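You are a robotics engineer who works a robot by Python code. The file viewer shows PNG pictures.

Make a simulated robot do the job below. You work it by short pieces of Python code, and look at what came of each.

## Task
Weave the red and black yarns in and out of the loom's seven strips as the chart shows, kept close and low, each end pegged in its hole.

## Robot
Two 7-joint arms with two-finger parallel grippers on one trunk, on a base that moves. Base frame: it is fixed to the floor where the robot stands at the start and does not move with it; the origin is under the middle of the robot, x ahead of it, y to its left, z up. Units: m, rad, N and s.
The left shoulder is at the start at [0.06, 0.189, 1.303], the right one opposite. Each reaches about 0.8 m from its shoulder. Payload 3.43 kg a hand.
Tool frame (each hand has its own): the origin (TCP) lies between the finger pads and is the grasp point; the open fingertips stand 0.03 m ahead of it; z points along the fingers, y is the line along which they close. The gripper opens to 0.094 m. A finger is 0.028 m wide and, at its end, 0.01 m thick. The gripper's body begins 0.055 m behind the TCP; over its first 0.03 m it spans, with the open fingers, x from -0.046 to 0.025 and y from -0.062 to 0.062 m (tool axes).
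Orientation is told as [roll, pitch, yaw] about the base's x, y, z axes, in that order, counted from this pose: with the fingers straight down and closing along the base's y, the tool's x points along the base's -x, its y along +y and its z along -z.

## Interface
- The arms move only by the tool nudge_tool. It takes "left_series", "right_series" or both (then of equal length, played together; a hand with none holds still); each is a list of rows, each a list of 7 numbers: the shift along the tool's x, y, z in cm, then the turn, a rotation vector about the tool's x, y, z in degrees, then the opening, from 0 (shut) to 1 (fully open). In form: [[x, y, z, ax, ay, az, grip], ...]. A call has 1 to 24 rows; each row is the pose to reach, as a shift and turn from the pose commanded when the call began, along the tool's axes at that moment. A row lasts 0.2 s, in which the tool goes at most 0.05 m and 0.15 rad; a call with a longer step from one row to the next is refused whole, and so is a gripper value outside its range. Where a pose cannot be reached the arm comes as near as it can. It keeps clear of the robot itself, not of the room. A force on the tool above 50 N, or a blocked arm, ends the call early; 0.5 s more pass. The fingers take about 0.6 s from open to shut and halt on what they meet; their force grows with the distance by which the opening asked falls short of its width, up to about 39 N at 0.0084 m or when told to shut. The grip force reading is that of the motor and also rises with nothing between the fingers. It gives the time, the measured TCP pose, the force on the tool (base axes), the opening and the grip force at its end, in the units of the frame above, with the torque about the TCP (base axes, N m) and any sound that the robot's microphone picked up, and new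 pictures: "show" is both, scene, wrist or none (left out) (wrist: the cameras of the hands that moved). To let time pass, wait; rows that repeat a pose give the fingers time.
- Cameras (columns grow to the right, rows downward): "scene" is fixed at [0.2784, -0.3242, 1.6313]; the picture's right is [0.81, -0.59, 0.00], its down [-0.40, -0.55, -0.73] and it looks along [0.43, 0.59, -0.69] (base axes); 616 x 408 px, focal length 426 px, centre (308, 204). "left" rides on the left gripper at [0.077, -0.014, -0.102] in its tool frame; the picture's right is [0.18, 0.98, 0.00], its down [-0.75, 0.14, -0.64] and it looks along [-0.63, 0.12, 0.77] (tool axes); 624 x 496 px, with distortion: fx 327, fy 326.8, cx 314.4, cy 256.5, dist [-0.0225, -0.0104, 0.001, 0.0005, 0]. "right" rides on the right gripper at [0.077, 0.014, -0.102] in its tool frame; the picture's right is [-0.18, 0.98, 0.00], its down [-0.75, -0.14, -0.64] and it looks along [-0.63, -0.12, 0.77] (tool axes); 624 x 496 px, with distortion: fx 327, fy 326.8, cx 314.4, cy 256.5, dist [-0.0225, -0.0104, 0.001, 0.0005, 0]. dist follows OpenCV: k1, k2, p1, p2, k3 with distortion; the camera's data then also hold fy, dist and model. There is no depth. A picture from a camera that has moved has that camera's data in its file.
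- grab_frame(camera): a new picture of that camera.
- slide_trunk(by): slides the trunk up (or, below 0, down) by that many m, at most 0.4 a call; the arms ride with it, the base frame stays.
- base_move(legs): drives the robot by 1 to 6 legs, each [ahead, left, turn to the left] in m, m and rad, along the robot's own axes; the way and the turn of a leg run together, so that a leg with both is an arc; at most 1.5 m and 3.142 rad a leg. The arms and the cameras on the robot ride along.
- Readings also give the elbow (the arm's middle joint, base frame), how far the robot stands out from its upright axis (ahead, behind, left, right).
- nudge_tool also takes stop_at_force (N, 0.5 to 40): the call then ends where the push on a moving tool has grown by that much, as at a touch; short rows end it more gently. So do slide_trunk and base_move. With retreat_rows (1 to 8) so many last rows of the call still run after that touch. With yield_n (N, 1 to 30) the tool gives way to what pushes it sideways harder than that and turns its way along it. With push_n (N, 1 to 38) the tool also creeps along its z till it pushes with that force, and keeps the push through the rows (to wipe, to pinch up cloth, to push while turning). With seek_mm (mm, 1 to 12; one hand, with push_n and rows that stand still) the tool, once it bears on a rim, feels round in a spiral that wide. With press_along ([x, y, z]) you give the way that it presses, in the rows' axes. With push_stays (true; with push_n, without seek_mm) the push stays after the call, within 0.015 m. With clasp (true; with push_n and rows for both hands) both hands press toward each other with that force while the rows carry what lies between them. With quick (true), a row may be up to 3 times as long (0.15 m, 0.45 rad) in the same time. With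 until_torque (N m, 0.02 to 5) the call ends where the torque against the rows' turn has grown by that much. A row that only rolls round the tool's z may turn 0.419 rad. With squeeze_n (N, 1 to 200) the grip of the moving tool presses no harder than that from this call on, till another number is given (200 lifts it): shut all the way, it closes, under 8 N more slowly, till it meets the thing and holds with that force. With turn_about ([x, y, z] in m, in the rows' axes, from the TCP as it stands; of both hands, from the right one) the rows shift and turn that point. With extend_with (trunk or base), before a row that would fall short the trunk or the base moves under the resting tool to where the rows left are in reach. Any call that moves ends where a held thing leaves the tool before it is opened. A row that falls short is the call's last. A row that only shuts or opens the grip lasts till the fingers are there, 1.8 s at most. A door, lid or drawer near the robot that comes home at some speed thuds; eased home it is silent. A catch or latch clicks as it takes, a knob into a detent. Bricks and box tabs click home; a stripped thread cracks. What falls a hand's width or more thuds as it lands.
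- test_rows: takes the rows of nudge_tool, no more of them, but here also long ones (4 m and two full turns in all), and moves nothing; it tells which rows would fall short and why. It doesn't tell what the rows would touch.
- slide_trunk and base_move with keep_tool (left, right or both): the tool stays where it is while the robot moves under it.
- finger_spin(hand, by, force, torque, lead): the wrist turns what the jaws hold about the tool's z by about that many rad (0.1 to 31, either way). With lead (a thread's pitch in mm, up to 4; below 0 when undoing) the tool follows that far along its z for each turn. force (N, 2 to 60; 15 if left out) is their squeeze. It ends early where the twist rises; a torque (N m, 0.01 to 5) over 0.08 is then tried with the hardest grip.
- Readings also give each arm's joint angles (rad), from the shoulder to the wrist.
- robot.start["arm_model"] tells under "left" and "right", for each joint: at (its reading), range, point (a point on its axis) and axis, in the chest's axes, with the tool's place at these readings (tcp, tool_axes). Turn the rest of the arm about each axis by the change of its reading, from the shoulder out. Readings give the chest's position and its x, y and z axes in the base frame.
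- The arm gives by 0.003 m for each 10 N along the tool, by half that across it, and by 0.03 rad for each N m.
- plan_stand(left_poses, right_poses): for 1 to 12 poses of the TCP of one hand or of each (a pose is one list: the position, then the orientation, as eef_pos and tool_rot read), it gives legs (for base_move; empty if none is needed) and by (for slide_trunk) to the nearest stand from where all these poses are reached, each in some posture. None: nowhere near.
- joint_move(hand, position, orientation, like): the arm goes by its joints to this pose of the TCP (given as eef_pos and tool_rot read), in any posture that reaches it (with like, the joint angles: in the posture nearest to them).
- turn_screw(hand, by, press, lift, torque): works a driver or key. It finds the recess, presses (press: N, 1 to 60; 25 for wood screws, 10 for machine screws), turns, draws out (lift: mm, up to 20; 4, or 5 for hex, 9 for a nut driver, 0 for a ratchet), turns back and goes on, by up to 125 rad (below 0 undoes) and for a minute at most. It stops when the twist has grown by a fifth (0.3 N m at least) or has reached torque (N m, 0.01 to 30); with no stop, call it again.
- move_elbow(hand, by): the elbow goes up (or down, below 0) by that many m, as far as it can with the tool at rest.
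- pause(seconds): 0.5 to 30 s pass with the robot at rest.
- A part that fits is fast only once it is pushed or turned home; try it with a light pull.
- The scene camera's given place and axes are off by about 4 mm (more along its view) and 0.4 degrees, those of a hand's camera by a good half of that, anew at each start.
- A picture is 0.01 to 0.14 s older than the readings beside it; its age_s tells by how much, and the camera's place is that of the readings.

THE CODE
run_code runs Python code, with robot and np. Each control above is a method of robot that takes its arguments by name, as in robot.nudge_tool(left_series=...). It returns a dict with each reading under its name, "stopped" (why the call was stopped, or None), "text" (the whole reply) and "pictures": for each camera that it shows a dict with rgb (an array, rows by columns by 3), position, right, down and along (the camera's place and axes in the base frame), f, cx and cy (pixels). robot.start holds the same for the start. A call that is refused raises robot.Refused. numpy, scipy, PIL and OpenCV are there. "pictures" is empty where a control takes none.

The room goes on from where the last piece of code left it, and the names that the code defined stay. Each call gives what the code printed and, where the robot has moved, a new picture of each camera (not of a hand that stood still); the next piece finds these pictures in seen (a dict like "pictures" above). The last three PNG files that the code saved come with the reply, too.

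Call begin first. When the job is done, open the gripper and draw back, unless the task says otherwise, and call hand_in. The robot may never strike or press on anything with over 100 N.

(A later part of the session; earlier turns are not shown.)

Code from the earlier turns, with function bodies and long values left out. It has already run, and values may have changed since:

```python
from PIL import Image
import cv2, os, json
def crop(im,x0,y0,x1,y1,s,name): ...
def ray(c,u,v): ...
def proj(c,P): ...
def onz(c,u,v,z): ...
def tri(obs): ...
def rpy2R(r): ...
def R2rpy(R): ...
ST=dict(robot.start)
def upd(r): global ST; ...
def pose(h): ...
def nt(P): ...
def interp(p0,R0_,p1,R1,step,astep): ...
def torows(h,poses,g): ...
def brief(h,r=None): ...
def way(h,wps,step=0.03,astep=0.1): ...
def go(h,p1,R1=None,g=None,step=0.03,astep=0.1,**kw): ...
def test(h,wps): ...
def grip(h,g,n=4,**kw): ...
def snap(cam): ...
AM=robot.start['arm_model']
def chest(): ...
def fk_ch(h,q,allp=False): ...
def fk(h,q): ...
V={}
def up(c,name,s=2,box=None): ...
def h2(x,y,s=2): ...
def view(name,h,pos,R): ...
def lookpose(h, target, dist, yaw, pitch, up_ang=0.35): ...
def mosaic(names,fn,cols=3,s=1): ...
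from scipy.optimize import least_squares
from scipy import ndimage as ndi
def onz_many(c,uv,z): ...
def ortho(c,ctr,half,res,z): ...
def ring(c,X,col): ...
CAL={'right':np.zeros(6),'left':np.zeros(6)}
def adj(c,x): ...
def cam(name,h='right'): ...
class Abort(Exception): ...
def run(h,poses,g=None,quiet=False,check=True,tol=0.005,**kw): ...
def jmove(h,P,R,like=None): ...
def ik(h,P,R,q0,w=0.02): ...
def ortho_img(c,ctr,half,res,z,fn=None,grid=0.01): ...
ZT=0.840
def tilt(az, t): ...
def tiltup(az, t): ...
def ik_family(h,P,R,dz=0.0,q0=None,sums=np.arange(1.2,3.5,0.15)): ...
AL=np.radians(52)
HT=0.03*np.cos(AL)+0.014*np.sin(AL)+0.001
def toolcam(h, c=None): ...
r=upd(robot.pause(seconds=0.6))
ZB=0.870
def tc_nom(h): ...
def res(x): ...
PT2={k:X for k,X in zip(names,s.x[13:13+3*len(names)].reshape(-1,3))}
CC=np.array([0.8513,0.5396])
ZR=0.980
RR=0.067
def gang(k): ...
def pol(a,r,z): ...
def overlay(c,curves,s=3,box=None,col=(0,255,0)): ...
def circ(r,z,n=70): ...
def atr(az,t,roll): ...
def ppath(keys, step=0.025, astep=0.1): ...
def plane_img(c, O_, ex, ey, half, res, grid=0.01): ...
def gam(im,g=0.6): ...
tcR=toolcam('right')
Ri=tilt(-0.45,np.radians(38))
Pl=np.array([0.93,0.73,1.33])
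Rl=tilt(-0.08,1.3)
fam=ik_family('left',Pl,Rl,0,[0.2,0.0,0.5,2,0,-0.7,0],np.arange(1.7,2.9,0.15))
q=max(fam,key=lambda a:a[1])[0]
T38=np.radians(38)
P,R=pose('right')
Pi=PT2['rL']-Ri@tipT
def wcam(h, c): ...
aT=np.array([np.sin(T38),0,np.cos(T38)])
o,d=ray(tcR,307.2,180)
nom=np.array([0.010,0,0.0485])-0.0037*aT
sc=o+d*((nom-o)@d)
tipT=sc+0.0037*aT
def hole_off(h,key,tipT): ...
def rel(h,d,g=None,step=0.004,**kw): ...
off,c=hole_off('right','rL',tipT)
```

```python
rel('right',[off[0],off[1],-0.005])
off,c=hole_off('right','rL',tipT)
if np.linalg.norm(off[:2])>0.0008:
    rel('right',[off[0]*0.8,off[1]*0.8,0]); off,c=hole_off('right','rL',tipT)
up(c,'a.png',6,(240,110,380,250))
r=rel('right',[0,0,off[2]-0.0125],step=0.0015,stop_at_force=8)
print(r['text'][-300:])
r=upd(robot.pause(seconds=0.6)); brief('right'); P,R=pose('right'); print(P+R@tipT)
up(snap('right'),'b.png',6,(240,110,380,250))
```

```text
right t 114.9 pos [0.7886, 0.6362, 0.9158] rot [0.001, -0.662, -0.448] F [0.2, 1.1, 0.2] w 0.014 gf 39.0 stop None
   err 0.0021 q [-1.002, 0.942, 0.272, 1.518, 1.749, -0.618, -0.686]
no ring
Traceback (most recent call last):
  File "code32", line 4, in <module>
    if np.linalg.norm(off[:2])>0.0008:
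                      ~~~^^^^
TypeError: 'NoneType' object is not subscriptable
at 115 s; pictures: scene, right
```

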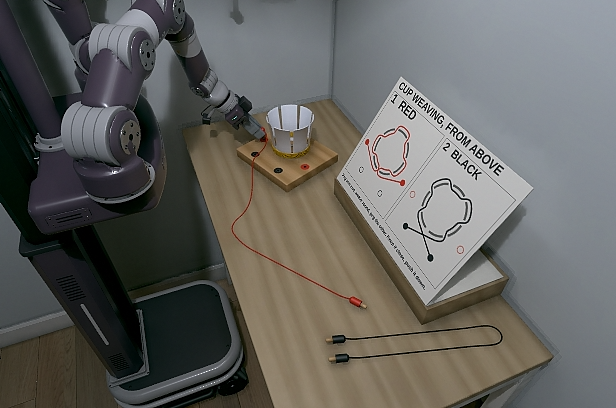

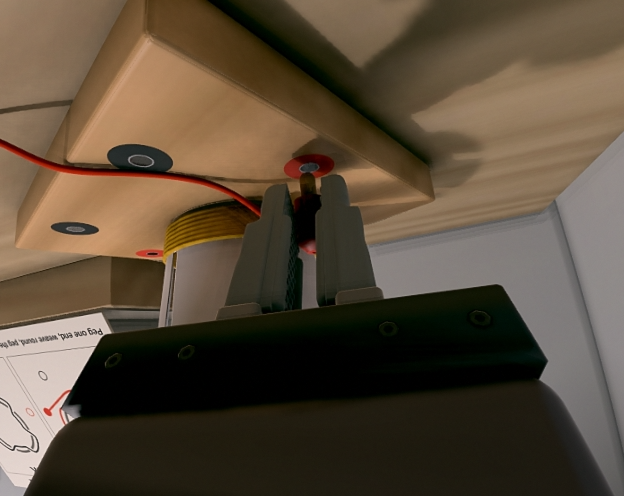

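```python
def ring(c,X,col):
    im,P=ortho(c,X,0.022,0.0002,X[2]); f=im.astype(float)
    if col=='r': m=(f[...,0]-f[...,1])/(f[...,0]+10)>0.5
    else: m=((f[...,0]-f[...,2])/(f[...,0]+10)<0.16)&(f.sum(2)>5)
    m=ndi.binary_closing(m,iterations=2)
    e=m&~ndi.binary_erosion(m); Q=P[e][:,:2]
    r0=0.013 if col=='r' else 0.0118
    best=None
    for dx in np.arange(-0.006,0.0061,0.0005):
        for dy in np.arange(-0.006,0.0061,0.0005):
            n=(np.abs(np.linalg.norm(Q-X[:2]-[dx,dy],axis=1)-r0)<0.0005).sum()
            if best is None or n>best[0]: best=(n,X[:2]+[dx,dy])
    if best[0]<90: return None
    x=best[1]
    for it in range(2):
        q=Q[np.abs(np.linalg.norm(Q-x,axis=1)-r0)<0.0007]
        s=least_squares(lambda x:np.linalg.norm(q-x,axis=1)-r0,x); x=s.x
    return proj(c,[x[0],x[1],X[2]])[0],len(q),np.sqrt(np.mean(s.fun**2))
off,c=hole_off('right','rL',tipT)
up(c,'a.png',6,(240,110,380,250))
```

```text
hole [0.8093 0.6284 0.8703] r 317 tip [0.8092 0.6266 0.873 ] off [ 0.0001  0.0018 -0.0027]
at 115 s; pictures: a.png
```

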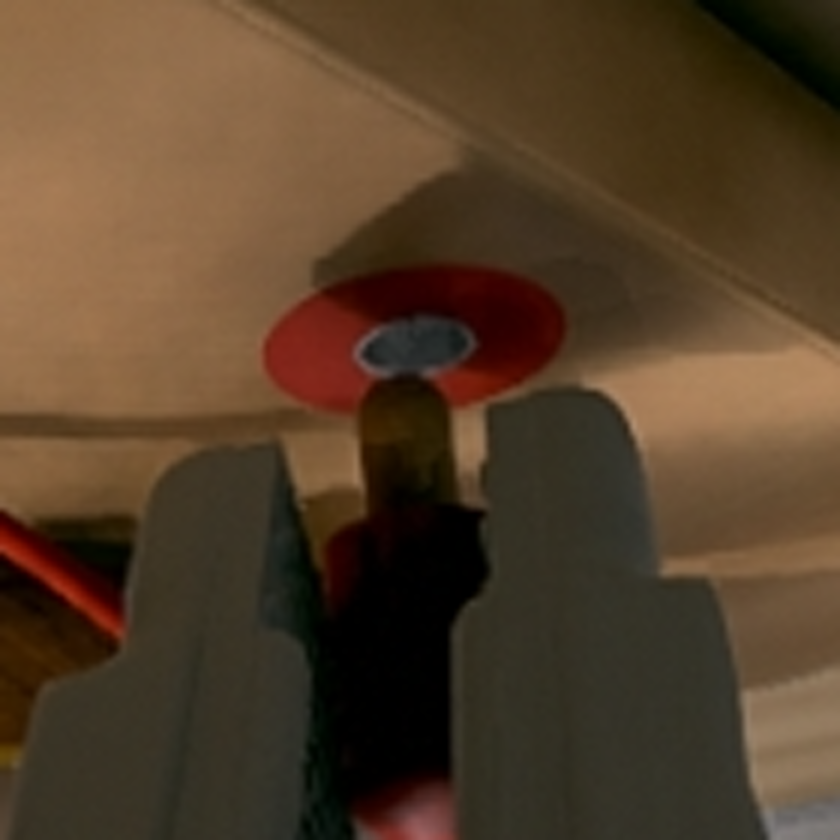

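```python
P,R=pose('right')
r=run('right',way('right',[P+[0.0002,0.0009,0],P+[0.0002,0.0009,-0.0165]],step=0.0015),stop_at_force=8)
print(r['text'][-200:])
r=upd(robot.pause(seconds=0.6)); brief('right'); P,R=pose('right'); print(P+R@tipT)
up(snap('right'),'b.png',6,(240,110,380,250))
```

```text
right t 118.0 pos [0.7907, 0.6377, 0.9022] rot [-0.008, -0.668, -0.448] F [2.5, -1.7, 0.6] w 0.014 gf 38.5 stop stopped in row 12 (right hand): the force on the tool changed by as much as was asked; the commanded pose now lies on the row's line, as far along as the tool got
   err 0.0035 q [-1.004, 0.99, 0.272, 1.478, 1.744, -0.628, -0.675]
9668, -0.001], [0.0014, 0.0007, 1.0]]
stopped in row 12 (right hand): the force on the tool changed by as much as was asked; the commanded pose now lies on the row's line, as far along as the tool got
right t 118.7 pos [0.7906, 0.6378, 0.9021] rot [-0.007, -0.671, -0.449] F [3.6, -2.7, -0.3] w 0.014 gf 38.7 stop None
[0.8114 0.6277 0.8595]
at 119 s; pictures: scene, right, b.png
```

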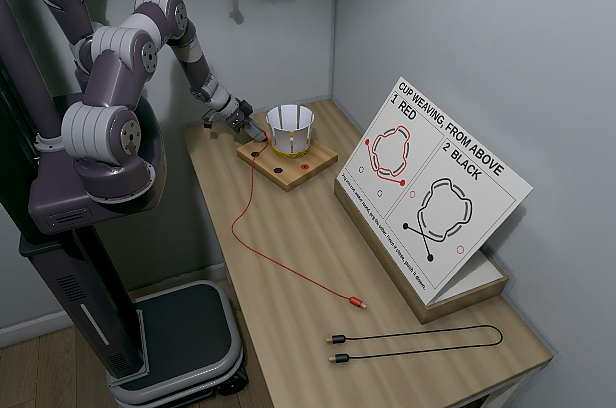

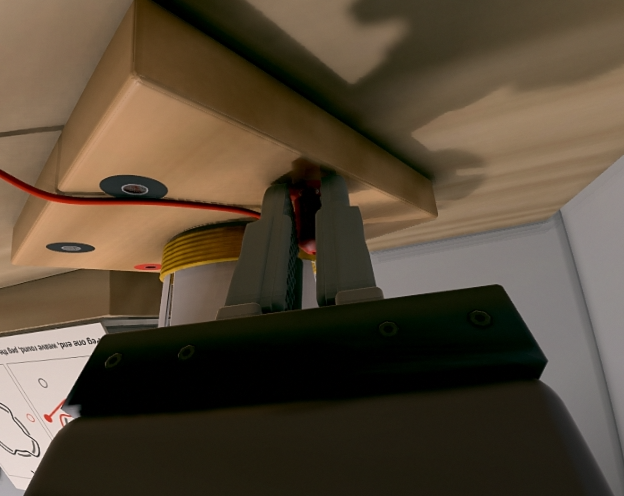

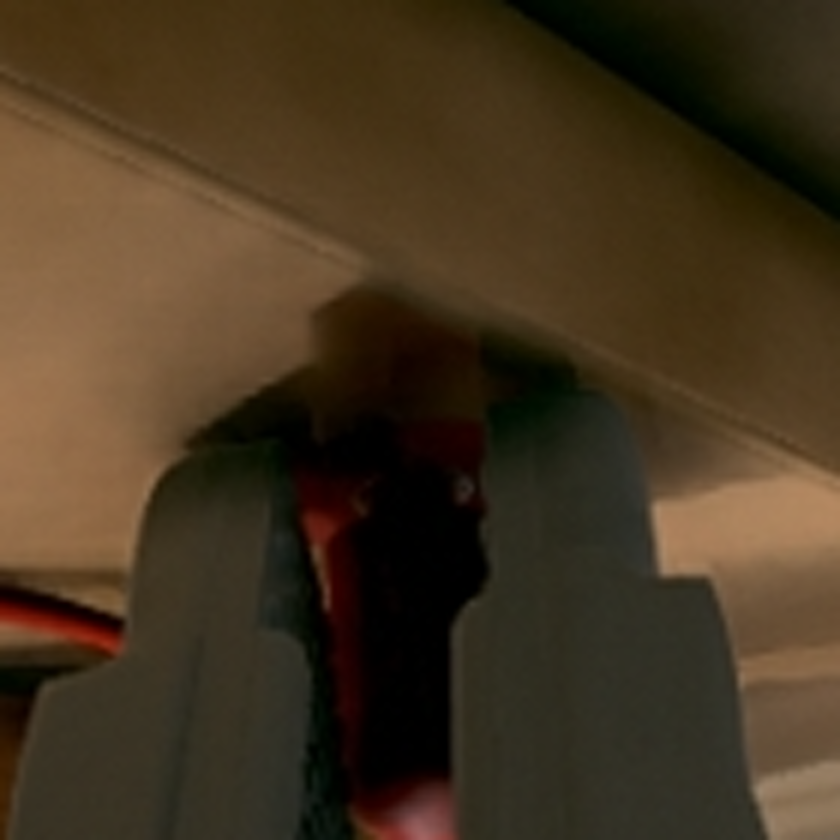

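```python
grip('right',0.28)
up(snap('right'),'a.png',6,(240,110,380,250))
fw=np.array([np.cos(-0.45),np.sin(-0.45),0])
rel('right',fw*0.011+[0,0,0.009])
up(snap('right'),'b.png',6,(240,110,380,250))
```

```text
right t 120.7 pos [0.7911, 0.6378, 0.9021] rot [-0.013, -0.673, -0.444] F [-0.9, 0.4, -0.2] w 0.026 gf 0.1 stop None
right t 121.8 pos [0.7985, 0.6318, 0.9101] rot [0.0, -0.661, -0.452] F [0.5, 0.7, 0.3] w 0.026 gf 0.1 stop None
   err 0.0030 q [-0.981, 0.969, 0.262, 1.491, 1.752, -0.616, -0.709]
at 122 s; pictures: scene, right, a.png, b.png
```

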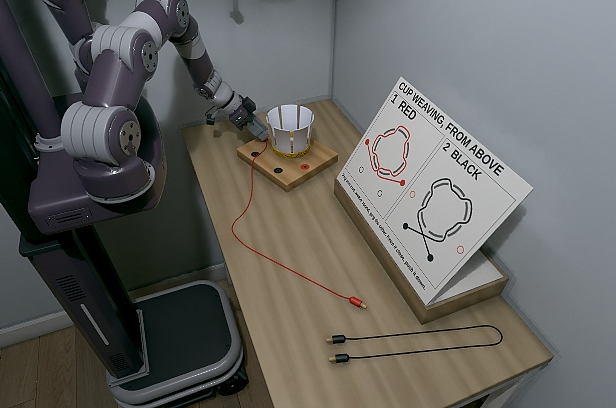

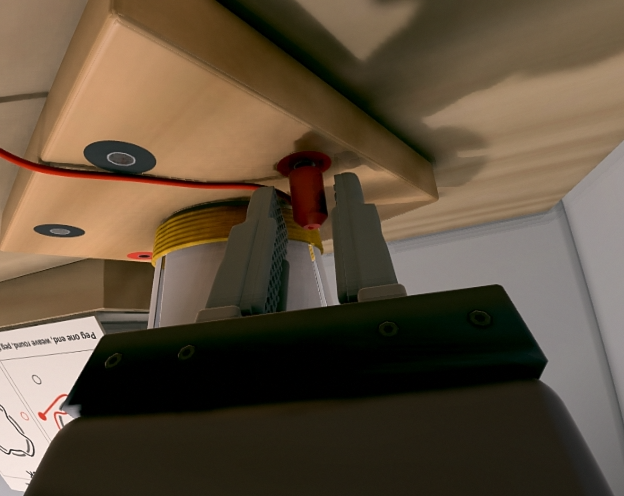

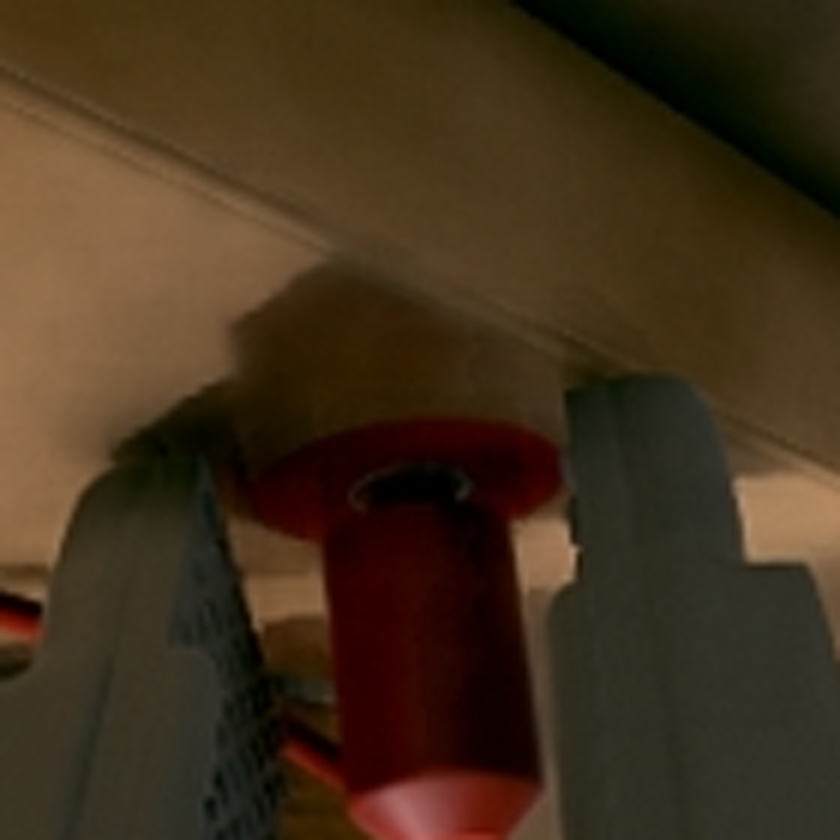

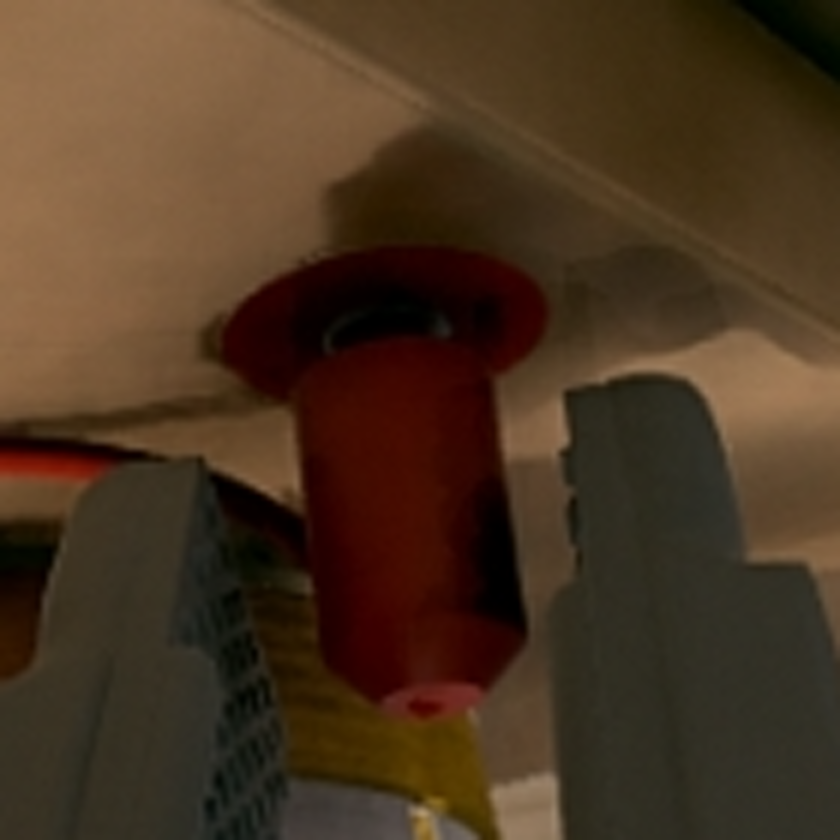

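```python
grip('right',0.0,n=4)
r=rel('right',[0,0,-0.009],step=0.001,stop_at_force=18)
print(r['text'][-300:])
r=upd(robot.pause(seconds=0.5)); brief('right')
grip('right',0.30)
rel('right',-fw*0.01+[0,0,0.006])
up(snap('right'),'a.png',6,(240,110,380,250))
```

```text
right t 123.0 pos [0.7987, 0.6317, 0.9102] rot [-0.001, -0.66, -0.45] F [-1.9, 0.0, -0.4] w 0.014 gf 38.8 stop None
right t 125.2 pos [0.8002, 0.6327, 0.9061] rot [0.004, -0.668, -0.453] F [-0.3, -1.6, 11.8] w 0.0134 gf 39.3 stop None
   err 0.0052 q [-0.981, 0.986, 0.265, 1.473, 1.742, -0.62, -0.696]
ol's z of: [4.363, -2.269]
trunk travel left (down, up): [-0.769, 0.221]
robot x, y, heading: [0.3469, 0.5968, -0.258]
stands out: [0.57, 0.256, 0.34, 0.279]
chest position: [0.3497, 0.5982, 1.1965]
chest axes: [[0.9668, -0.2556, -0.0002], [0.2556, 0.9668, -0.001], [0.0004, 0.0009, 1.0]]
heard: snap
right t 125.7 pos [0.8002, 0.6327, 0.9061] rot [0.003, -0.669, -0.455] F [-0.8, -0.4, 11.4] w 0.0134 gf 39.0 stop None
right t 127.3 pos [0.7995, 0.6331, 0.9066] rot [0.006, -0.668, -0.457] F [0.9, 0.3, 0.0] w 0.0285 gf 0.1 stop None
right t 128.3 pos [0.7915, 0.6372, 0.9077] rot [-0.006, -0.667, -0.448] F [-0.2, 0.1, 0.2] w 0.0285 gf 0.0 stop None
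   err 0.0050 q [-1.002, 0.976, 0.267, 1.489, 1.756, -0.627, -0.689]
at 128 s; pictures: scene, right, a.png
```

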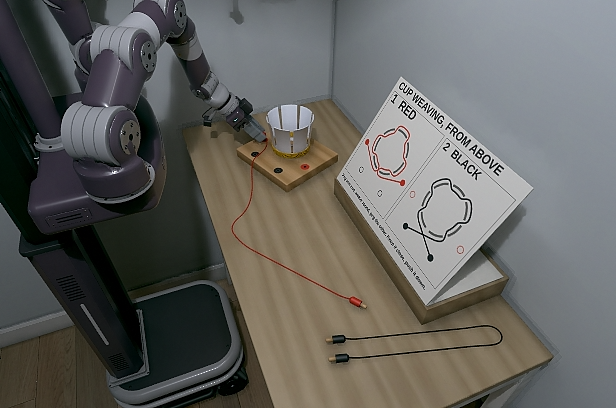

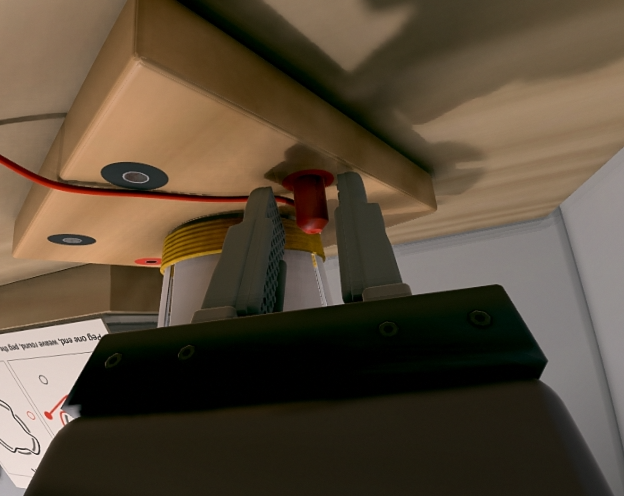

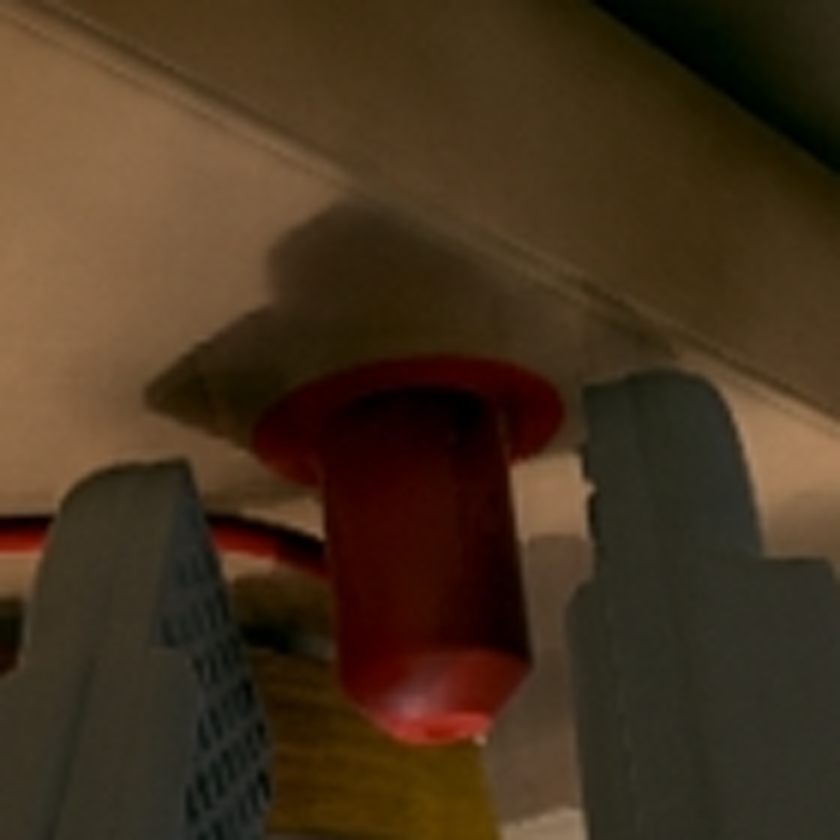

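```python
P,R=pose('right')
run('right',ppath([list(P)+[-0.45,T38,0],list(P-fw*0.02+[0,0,0.045])+[-0.45,T38,0],[0.71,0.62,0.99,-0.2,T38,0],[0.70,0.42,1.0,-0.1,0.75,0],[0.69,0.30,1.0,-0.6,AL,np.pi/2],[0.66,0.18,0.99,-1.0,AL,np.pi-0.3]]))
azA=-1.215; aA=np.array([np.cos(azA),np.sin(azA),0]); exA=np.array([0.6605,0.0420,0.848])
Pg=exA-aA*0.002; Pg[2]=ZT+HT
run('right',ppath([[0.66,0.18,0.99,-1.0,AL,np.pi-0.3],list(Pg+[0,0,0.07]-aA*0.03)+[azA,AL,np.pi],list(Pg+[0,0,0.024])+[azA,AL,np.pi]]))
print(ST['right_joint angles'])
c=wcam('right',snap('right')); ortho_img(c,[0.67,0.03],0.05,0.0001,0.848,'a.png')
```

```text
right t 141.3 pos [0.6605, 0.1794, 0.9896] rot [0.362, 0.851, 2.6] F [0.3, 0.1, 0.4] w 0.0285 gf 0.1 stop None
   err 0.0009 q [0.11, -0.075, 1.299, 1.738, 0.744, -0.766, 2.686]
right t 143.5 pos [0.6591, 0.0414, 0.8945] rot [-0.004, 0.904, 1.925] F [-0.4, -0.6, -0.8] w 0.0285 gf 0.0 stop None
   err 0.0026 q [0.442, 0.45, 1.309, 1.134, 0.644, -0.696, 2.957]
[0.442, 0.45, 1.309, 1.134, 0.644, -0.696, 2.957]
at 143 s; pictures: scene, right, a.png
```

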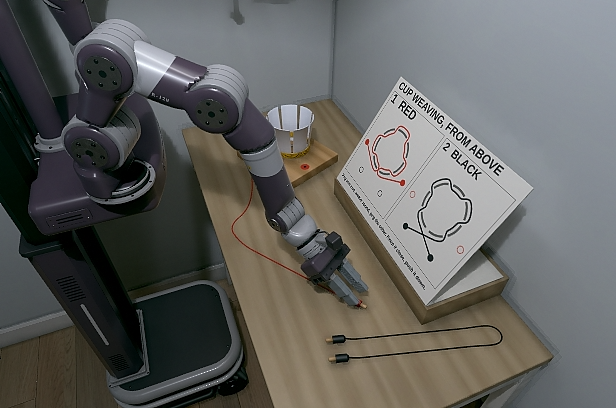

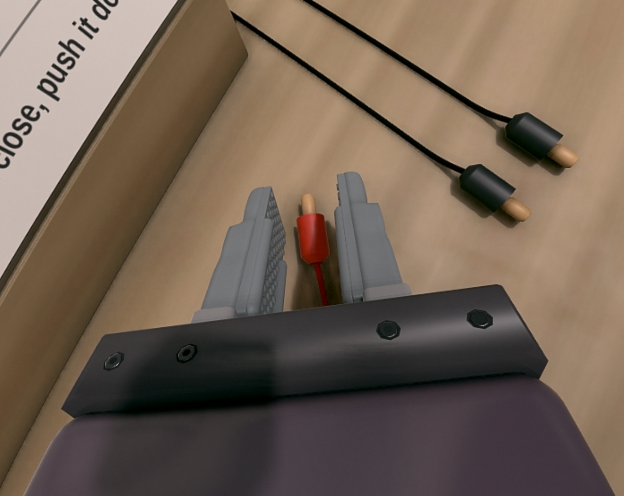

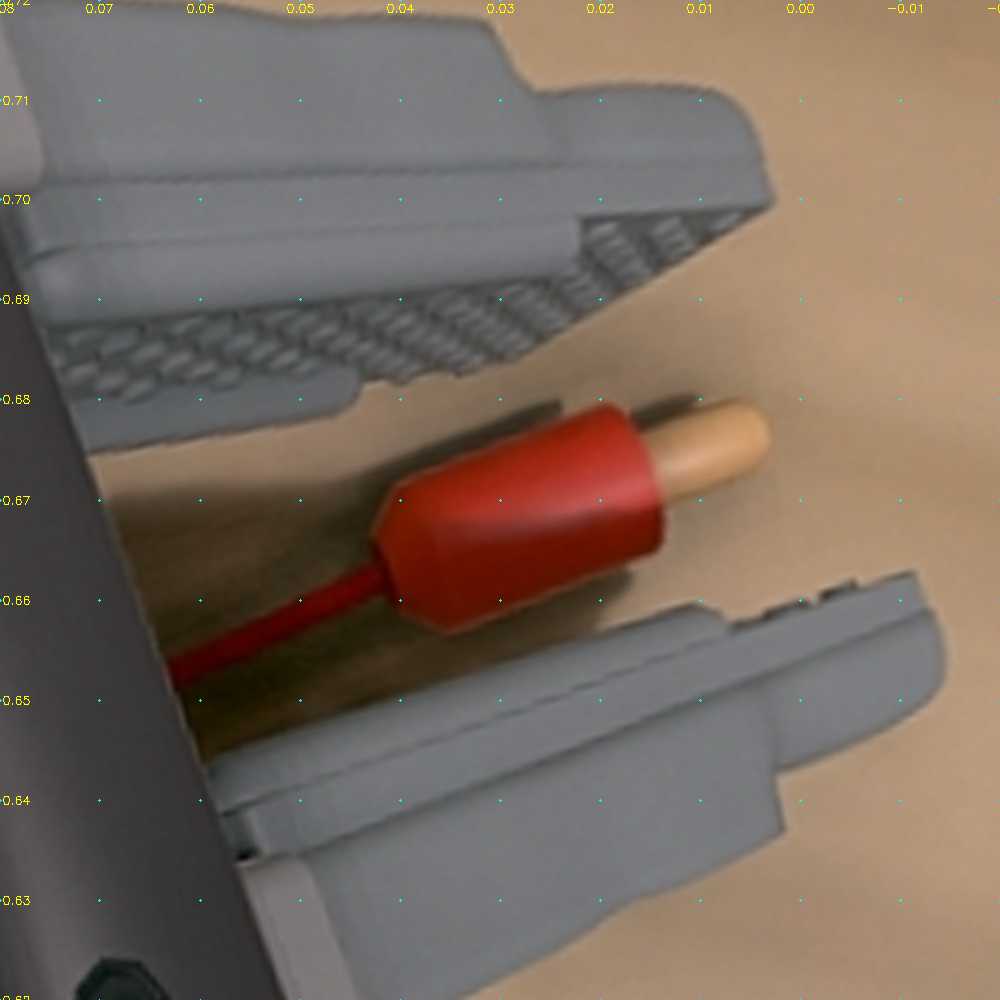

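```python
exA=np.array([0.6627,0.0418,0.848]); Pg=exA-aA*0.003; Pg[2]=ZT+HT
r=go('right',Pg,atr(azA,AL,np.pi),step=0.003,stop_at_force=4)
grip('right',0.0,n=5)
P,R=pose('right')
run('right',ppath([list(P)+[azA,AL,np.pi],list(P+[0,0.01,0.04])+[azA,AL,np.pi]],step=0.01))
V['p4']=snap('right'); up(V['p4'],'a.png',4,(200,130,430,330))
P,R=pose('right')
run('right',ppath([list(P)+[azA,AL,np.pi],[0.66,0.18,1.02,-1.0,AL,np.pi-0.3],[0.70,0.30,1.08,-0.6,AL,np.pi/2],[0.73,0.42,1.12,-0.1,0.75,0]]))
print(ST['right_joint angles'])
```

```text
right t 145.8 pos [0.6622, 0.0467, 0.8709] rot [-0.003, 0.904, 1.928] F [0.9, -0.1, 0.0] w 0.0285 gf 0.1 stop None
   err 0.0022 q [0.428, 0.552, 1.307, 1.061, 0.641, -0.719, 2.978]
right t 147.1 pos [0.6622, 0.0468, 0.8708] rot [0.008, 0.907, 1.937] F [0.7, 0.9, -0.4] w 0.0142 gf 39.4 stop None
right t 148.5 pos [0.66, 0.0569, 0.9104] rot [-0.01, 0.909, 1.915] F [-0.6, -0.4, 0.2] w 0.0142 gf 39.0 stop None
   err 0.0022 q [0.401, 0.374, 1.323, 1.199, 0.693, -0.71, 2.951]
right t 159.4 pos [0.7269, 0.4195, 1.1187] rot [0.002, -0.753, -0.105] F [-0.8, 0.2, -0.2] w 0.0141 gf 38.8 stop None
   err 0.0034 q [-0.407, 0.009, 0.346, 2.365, 0.508, -0.358, -0.293]
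[-0.407, 0.009, 0.346, 2.365, 0.508, -0.358, -0.293]
at 159 s; pictures: scene, right, a.png
```

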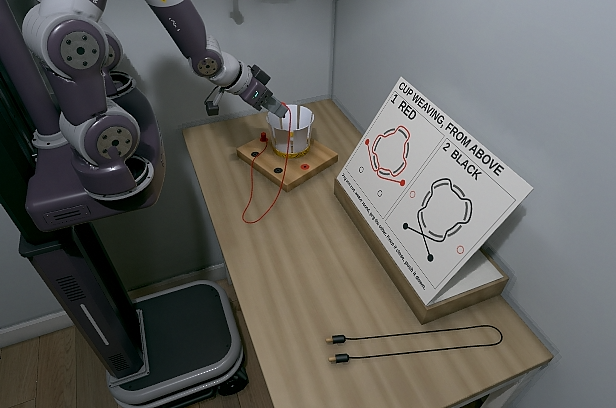

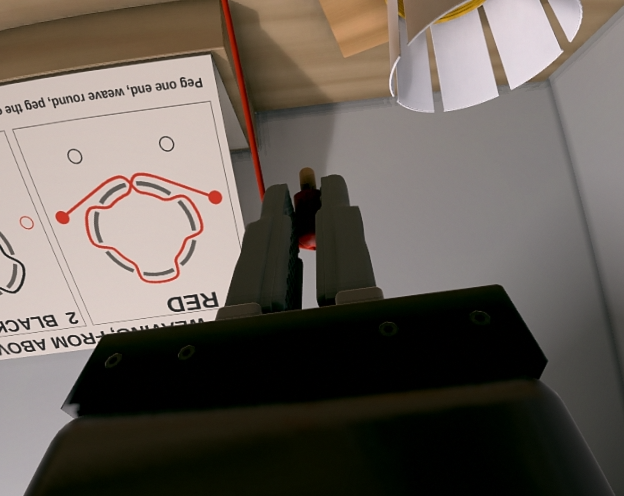

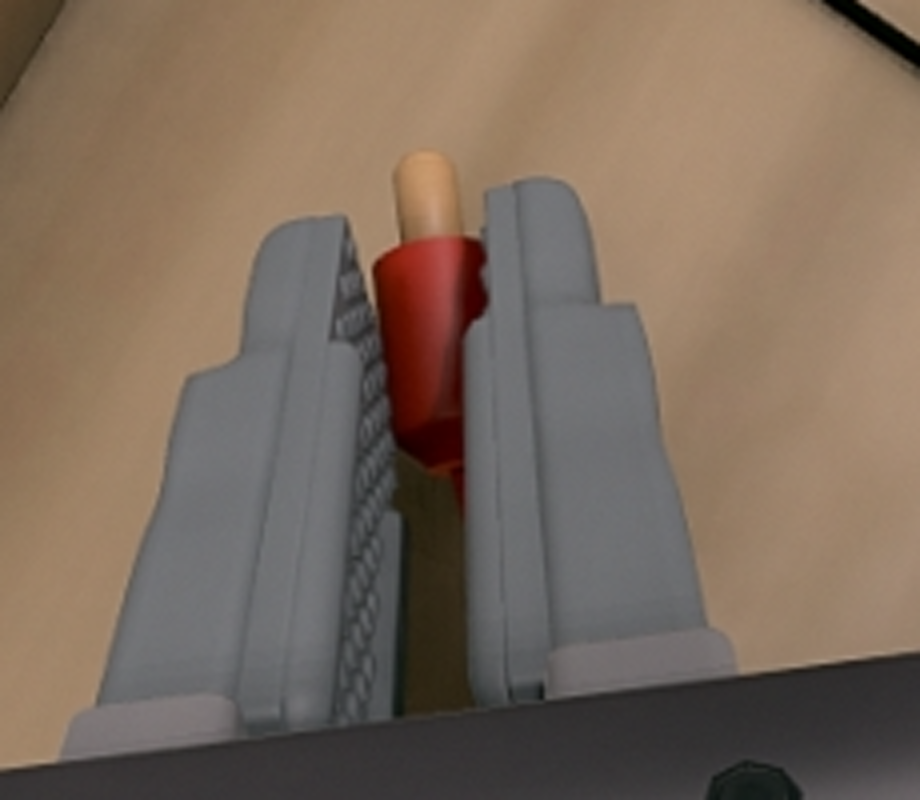

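```python
r=upd(robot.slide_trunk(by=float(ST['trunk travel left (down, up)'][1]-0.005))); brief('right'); print(ST['chest position'],ST['trunk travel left (down, up)'])
def shoulder(h):
    c,A=chest(); return c+A@np.array(AM[h]['point'][1])
def azp(h,P):
    d=np.array(P)[:2]-shoulder(h)[:2]; return np.arctan2(d[1],d[0])
for z,t in [(1.55,0.8),(1.5,0.7),(1.45,0.55),(1.4,0.4),(1.3,0.2),(1.2,0.05)]:
  for xy in [(0.74,0.52),(0.85,0.42),(0.96,0.55),(0.85,0.67)]:
    P=np.array([*xy,z]); fam=ik_family('right',P,tilt(azp('right',P),t),0,[-0.5,0.1,0.3,1.6,0,0.5,0],np.arange(1.4,2.9,0.1))
    if fam:
        q,m=max(fam,key=lambda a:a[1]); print(z,t,xy,q.round(2),round(m,2))
    else: print(z,t,xy,None)
```

```text
right t 162.3 pos [0.7283, 0.4193, 1.3281] rot [0.002, -0.753, -0.107] F [-0.6, 0.0, -0.6] w 0.0141 gf 39.0 stop None
[0.3489, 0.5972, 1.4115] [-0.985, 0.005]
1.55 0.8 (0.74, 0.52) [-0.56 -0.34  0.34  1.79  0.    0.54 -0.  ] -0.02
1.55 0.8 (0.85, 0.42) [-0.3   0.08  0.09  1.62 -0.    0.54  0.  ] 0.4
1.55 0.8 (0.96, 0.55) [-0.5   0.44  0.37  0.68  0.    0.84 -0.  ] 0.12
1.55 0.8 (0.85, 0.67) [-0.76  0.28  0.17  1.26  0.    0.64 -0.  ] 0.32
1.5 0.7 (0.74, 0.52) [-0.56 -0.37  0.53  1.74  0.    0.54 -0.  ] -0.05
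1.5 0.7 (0.85, 0.42) [-0.3   0.09  0.22  1.6  -0.    0.54  0.  ] 0.4
1.5 0.7 (0.96, 0.55) [-0.5   0.5   0.35  0.75  0.    0.84 -0.  ] 0.12
1.5 0.7 (0.85, 0.67) [-0.76  0.34  0.16  1.3   0.    0.64 -0.  ] 0.32
1.45 0.55 (0.74, 0.52) [-0.56 -0.29  0.59  1.7   0.    0.59 -0.  ] 0.02
1.45 0.55 (0.85, 0.42) [-0.3   0.3  -0.01  1.71 -0.    0.59  0.  ] 0.37
1.45 0.55 (0.96, 0.55) [-0.5   0.61  0.4   0.59  0.    0.99 -0.  ] -0.03
1.45 0.55 (0.85, 0.67) [-0.76  0.31  0.47  1.02  0.    0.79 -0.  ] 0.17
1.4 0.4 (0.74, 0.52) [-0.56  0.14  0.03  2.03  0.    0.54 -0.  ] 0.42
1.4 0.4 (0.85, 0.42) [-0.3   0.16  0.52  1.32 -0.    0.74  0.  ] 0.22
1.4 0.4 (0.96, 0.55) [-0.5   0.79  0.33  0.48  0.    1.14 -0.  ] -0.18
1.4 0.4 (0.85, 0.67) [-0.76  0.57  0.14  1.19  0.    0.84 -0.  ] 0.12
1.3 0.2 (0.74, 0.52) [-0.56  0.21  0.41  1.78  0.    0.54 -0.  ] 0.42
1.3 0.2 (0.85, 0.42) [-0.3   0.46  0.39  1.34 -0.    0.74 -0.  ] 0.22
1.3 0.2 (0.96, 0.55) [-0.5   1.24 -0.11  0.57  0.    1.24 -0.  ] -0.28
1.3 0.2 (0.85, 0.67) [-0.76  0.75  0.27  0.98  0.    0.94 -0.  ] 0.02
1.2 0.05 (0.74, 0.52) [-0.56  0.48  0.46  1.66  0.    0.49 -0.  ] 0.47
1.2 0.05 (0.85, 0.42) [-0.3   0.66  0.56  1.08 -0.    0.79 -0.  ] 0.17
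1.2 0.05 (0.96, 0.55) None
1.2 0.05 (0.85, 0.67) [-0.76  1.09  0.1   0.9   0.    0.99 -0.  ] -0.03
at 163 s; pictures: scene, right, left
```

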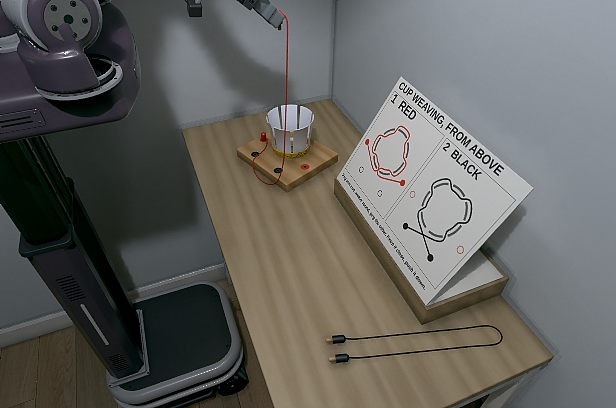

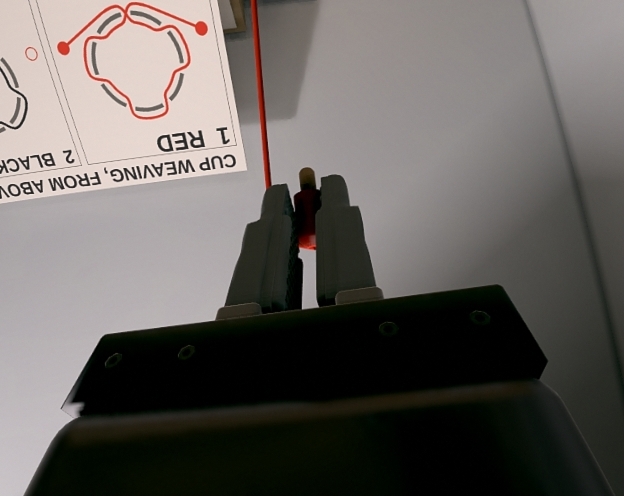

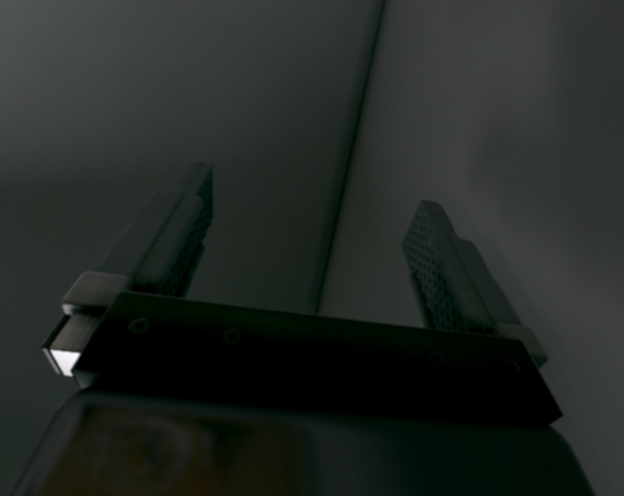

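```python
def wtilt(P):
    d=np.linalg.norm(np.array(P)[:2]-shoulder('right')[:2]); dz=P[2]-shoulder('right')[2]+0.11
    return max(0.0,0.2+2.0*dz+1.0*(d-0.40)+2.0*max(0,d-0.5))
def wR(P): return tilt(azp('right',P),wtilt(P))
for z in (1.55,1.45,1.35,1.25,1.15):
  s_=''
  for xy in [(0.76,0.52),(0.85,0.40),(0.98,0.55),(0.85,0.69)]:
    P=np.array([*xy,z]); fam=ik_family('right',P,wR(P),0,[-0.5,0.1,0.3,1.6,0,0.5,0],np.arange(1.2,2.9,0.1))
    q,m=max(fam,key=lambda a:a[1]) if fam else (np.zeros(7),-9); s_+=' | t%.2f q6 %.2f m %.2f'%(wtilt(P),q[5],m)
  print(z,s_)
P,R=lookpose('left',[0.84,0.54,0.93],0.33,-0.6,-0.35,0.28); print(P)
for q,m in ik_family('left',P,R,0,[0,0.3,0.5,2,0,-0.3,0],np.arange(2.5,3.5,0.15)): print(q,round(m,2))
```

```text
1.55  | t0.72 q6 0.63 m 0.29 | t0.79 q6 0.55 m 0.41 | t1.22 q6 0.12 m 0.55 | t1.01 q6 0.33 m 0.40
1.45  | t0.52 q6 0.63 m 0.17 | t0.59 q6 0.55 m 0.41 | t1.02 q6 0.12 m 0.74 | t0.81 q6 0.33 m 0.57
1.35  | t0.32 q6 0.53 m 0.43 | t0.39 q6 0.55 m 0.41 | t0.82 q6 0.22 m 0.74 | t0.61 q6 0.43 m 0.53
1.25  | t0.12 q6 0.53 m 0.43 | t0.19 q6 0.65 m 0.31 | t0.62 q6 0.32 m 0.64 | t0.41 q6 0.53 m 0.43
1.15  | t0.00 q6 0.54 m 0.42 | t0.00 q6 0.74 m 0.22 | t0.42 q6 0.62 m 0.34 | t0.21 q6 0.63 m 0.33
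[0.7347 0.5984 1.0998]
[-0.2562 -0.5676  2.2861  0.7815  0.1018  0.2946 -0.1776] -0.63
[-0.2562 -0.3742  2.0132  1.0109  0.2042  0.1461 -0.2823] -0.36
[-0.2562 -0.1655  1.7264  1.2392 -1.3415 -0.0303  1.2613] -0.07
[-0.2563  0.0589  1.4158  1.4753 -0.1869 -0.1596  0.1045] 0.24
[-0.2563  0.3064  1.0635  1.7301 -0.0976 -0.3083  0.0129] 0.59
[-0.2563  0.6033  0.6156  2.0311 -0.067  -0.4578 -0.0201] 0.53
at 163 s; pictures: none, as the robot has not moved
```

```python
def wtilt(P):
    d=np.linalg.norm(np.array(P)[:2]-shoulder('right')[:2]); dz=P[2]-shoulder('right')[2]+0.11
    return max(0.0,0.2+1.9*dz+0.9*(d-0.40)+0.6*max(0,d-0.5)+3.0*max(0,d-0.55)*max(0,0.15-dz)/0.3)
P,R=lookpose('left',[0.84,0.54,0.93],0.35,-0.85,-0.42,0.28); print(P)
fam=ik_family('left',P,R,0,[0,0.3,0.5,2,0,-0.3,0],np.arange(2.8,3.5,0.15))
for q,m in fam: print(q,round(m,2))
OBS=(P,R,max(fam,key=lambda a:a[1])[0])
go('left',[0.86,0.72,1.30],tilt(-0.1,0.95))
print(ST['left_joint angles'])
jmove('left',*OBS[:2],like=OBS[2])
```

```text
[0.7339 0.6414 1.1045]
[-0.0021 -0.3235  1.8507  1.2727 -1.5132 -0.2292  0.9635] -0.19
[-0.0022 -0.0877  1.5647  1.473  -0.9611 -0.2804  0.3941] 0.09
[-0.0022  0.1568  1.2509  1.6923 -0.647  -0.3858  0.0625] 0.41
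[-0.0022  0.4249  0.8843  1.9408 -0.4804 -0.5132 -0.122 ] 0.62
[-0.0022  0.7653  0.3707  2.264  -0.3846 -0.6496 -0.2364] 0.3
left t 166.2 pos [0.8592, 0.718, 1.2995] rot [0.007, -0.951, -0.111] F [-0.2, -0.8, 0.3] w 0.0937 gf 0.0 stop None
   err 0.0022 q [0.134, 0.089, 0.621, 2.199, 0.031, -0.721, -0.014]
[0.134, 0.089, 0.621, 2.199, 0.031, -0.721, -0.014]
left t 167.5 pos [0.7337, 0.6412, 1.1047] rot [0.0, -0.418, -0.846] F [0.0, -0.4, 0.4] w 0.0937 gf 0.0 stop None
   q [-0.007, 0.456, 0.857, 1.962, -0.454, -0.536, -0.143]
at 168 s; pictures: scene, left
```

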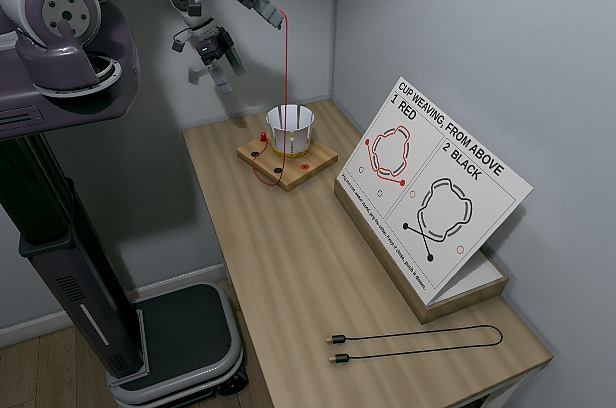

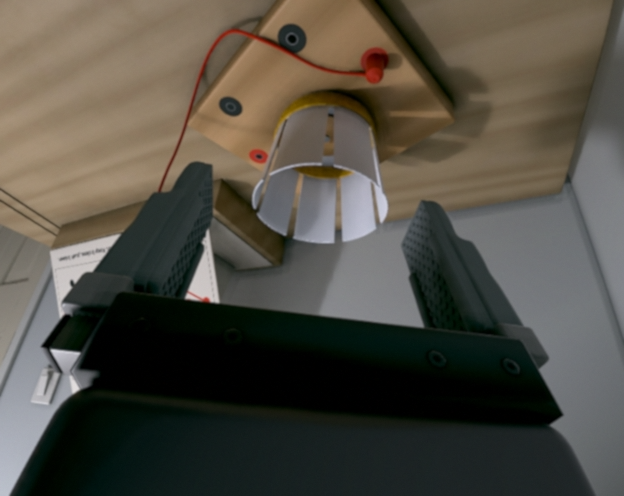

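```python
sp=[(PT2['bR'],(278,170)),(PT2['bL'],(255,154)),(PT2['rR'],(304.5,166.3)),(PT2['rL'],(263.5,139.2)),
    (np.array([0.6627,0.0418,0.848]),(349.5,298.5)),(np.array([0.6952,0.0555,0.848]),(358,286)),
    (pol(gang(1),RR,ZR),(291.2,130.6)),(pol(gang(4),RR,ZR),(298.3,105.3)),(pol(gang(5),RR,ZR),(279.2,105.6))]
def f(x):
    c=adj(V['s0'],x); return np.concatenate([(proj(c,P)[0]-uv)/0.6 for P,uv in sp]+[x[:3]/0.01,x[3:]/0.01])
s=least_squares(f,np.zeros(6),x_scale=0.001); CAL['scene']=s.x.copy(); print(s.x,s.fun.round(1))
HOFF=np.array([0.022,-0.022])   # where the yarn hangs, ahead/left of the TCP in the tool's azimuth frame
def tcp_for(E):
    a=azp('right',E); c_,s_=np.cos(a),np.sin(a)
    return np.array([E[0]-(c_*HOFF[0]-s_*HOFF[1]),E[1]-(s_*HOFF[0]+c_*HOFF[1]),E[2]])
def wgo(Es,step=0.012,**kw):
    P0,R0_=pose('right'); out=[]; pts=[P0]+[tcp_for(np.array(E,float)) for E in Es]
    for a,b in zip(pts[:-1],pts[1:]):
        n=int(max(1,np.ceil(np.linalg.norm(b-a)/step)))
        for i in range(1,n+1):
            p_=a+(b-a)*i/n; out.append((p_,wR(p_)))
    return run('right',out,**kw)
def look(fn='a.png',wait=0.8):
    if wait: upd(robot.pause(seconds=wait))
    global LC,SC
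    LC=wcam('left',snap('left')); SC=adj(snap('scene'),CAL['scene'])
    u,v=proj(LC,[CC[0],CC[1],0.92])[0]; u=int(np.clip(u,130,624-130)); v=int(np.clip(v,130,496-130))
    a=cv2.resize(gam(np.asarray(LC['rgb'])[v-130:v+130,u-130:u+130][::-1,::-1],0.8),(910,910),interpolation=cv2.INTER_CUBIC)
    b=cv2.resize(gam(np.asarray(SC['rgb'])[65:195,222:352],0.8),(910,910),interpolation=cv2.INTER_CUBIC)
    Image.fromarray(np.hstack([a,b])).save(fn)
P,R=pose('right')
go('right',P+[0.02,0.01,0.03],tilt(azp('right',P+[0.02,0.01,0.03]),0.75),astep=0.05)
P1=np.array([0.745,0.47,1.43])
P,R=pose('right')
ps=[]
for i in range(1,13):
    p_=P+(P1-P)*i/12; ps.append((p_,tilt(azp('right',p_),0.75+(wtilt(P1)-0.75)*i/12)))
run('right',ps); print(ST['right_joint angles'])
look()
```

```text
[ 0.0013  0.0026 -0.0017 -0.0065  0.0028  0.0007] [-0.1  0.3 -0.2  0.   0.2  0.4  0.2  0.2  1.  -0.7 -1.2  0.8  0.2 -1.   0.6 -0.4 -0.7  0.6  0.1  0.3 -0.2 -0.7  0.3  0.1]
right t 170.5 pos [0.7482, 0.43, 1.3583] rot [-0.001, -0.746, 0.076] F [0.2, -0.6, 0.6] w 0.0141 gf 39.0 stop None
   err 0.0011 q [-0.339, -0.028, 0.318, 2.281, 0.01, -0.176, -0.009]
right t 173.4 pos [0.7441, 0.4695, 1.4294] rot [-0.002, -0.436, 0.187] F [0.1, -0.4, 0.5] w 0.0141 gf 38.9 stop None
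   err 0.0012 q [-0.438, 0.028, 0.079, 2.021, 0.0, 0.578, -0.005]
[-0.438, 0.028, 0.079, 2.021, 0.0, 0.578, -0.005]
at 175 s; pictures: scene, right, a.png
```

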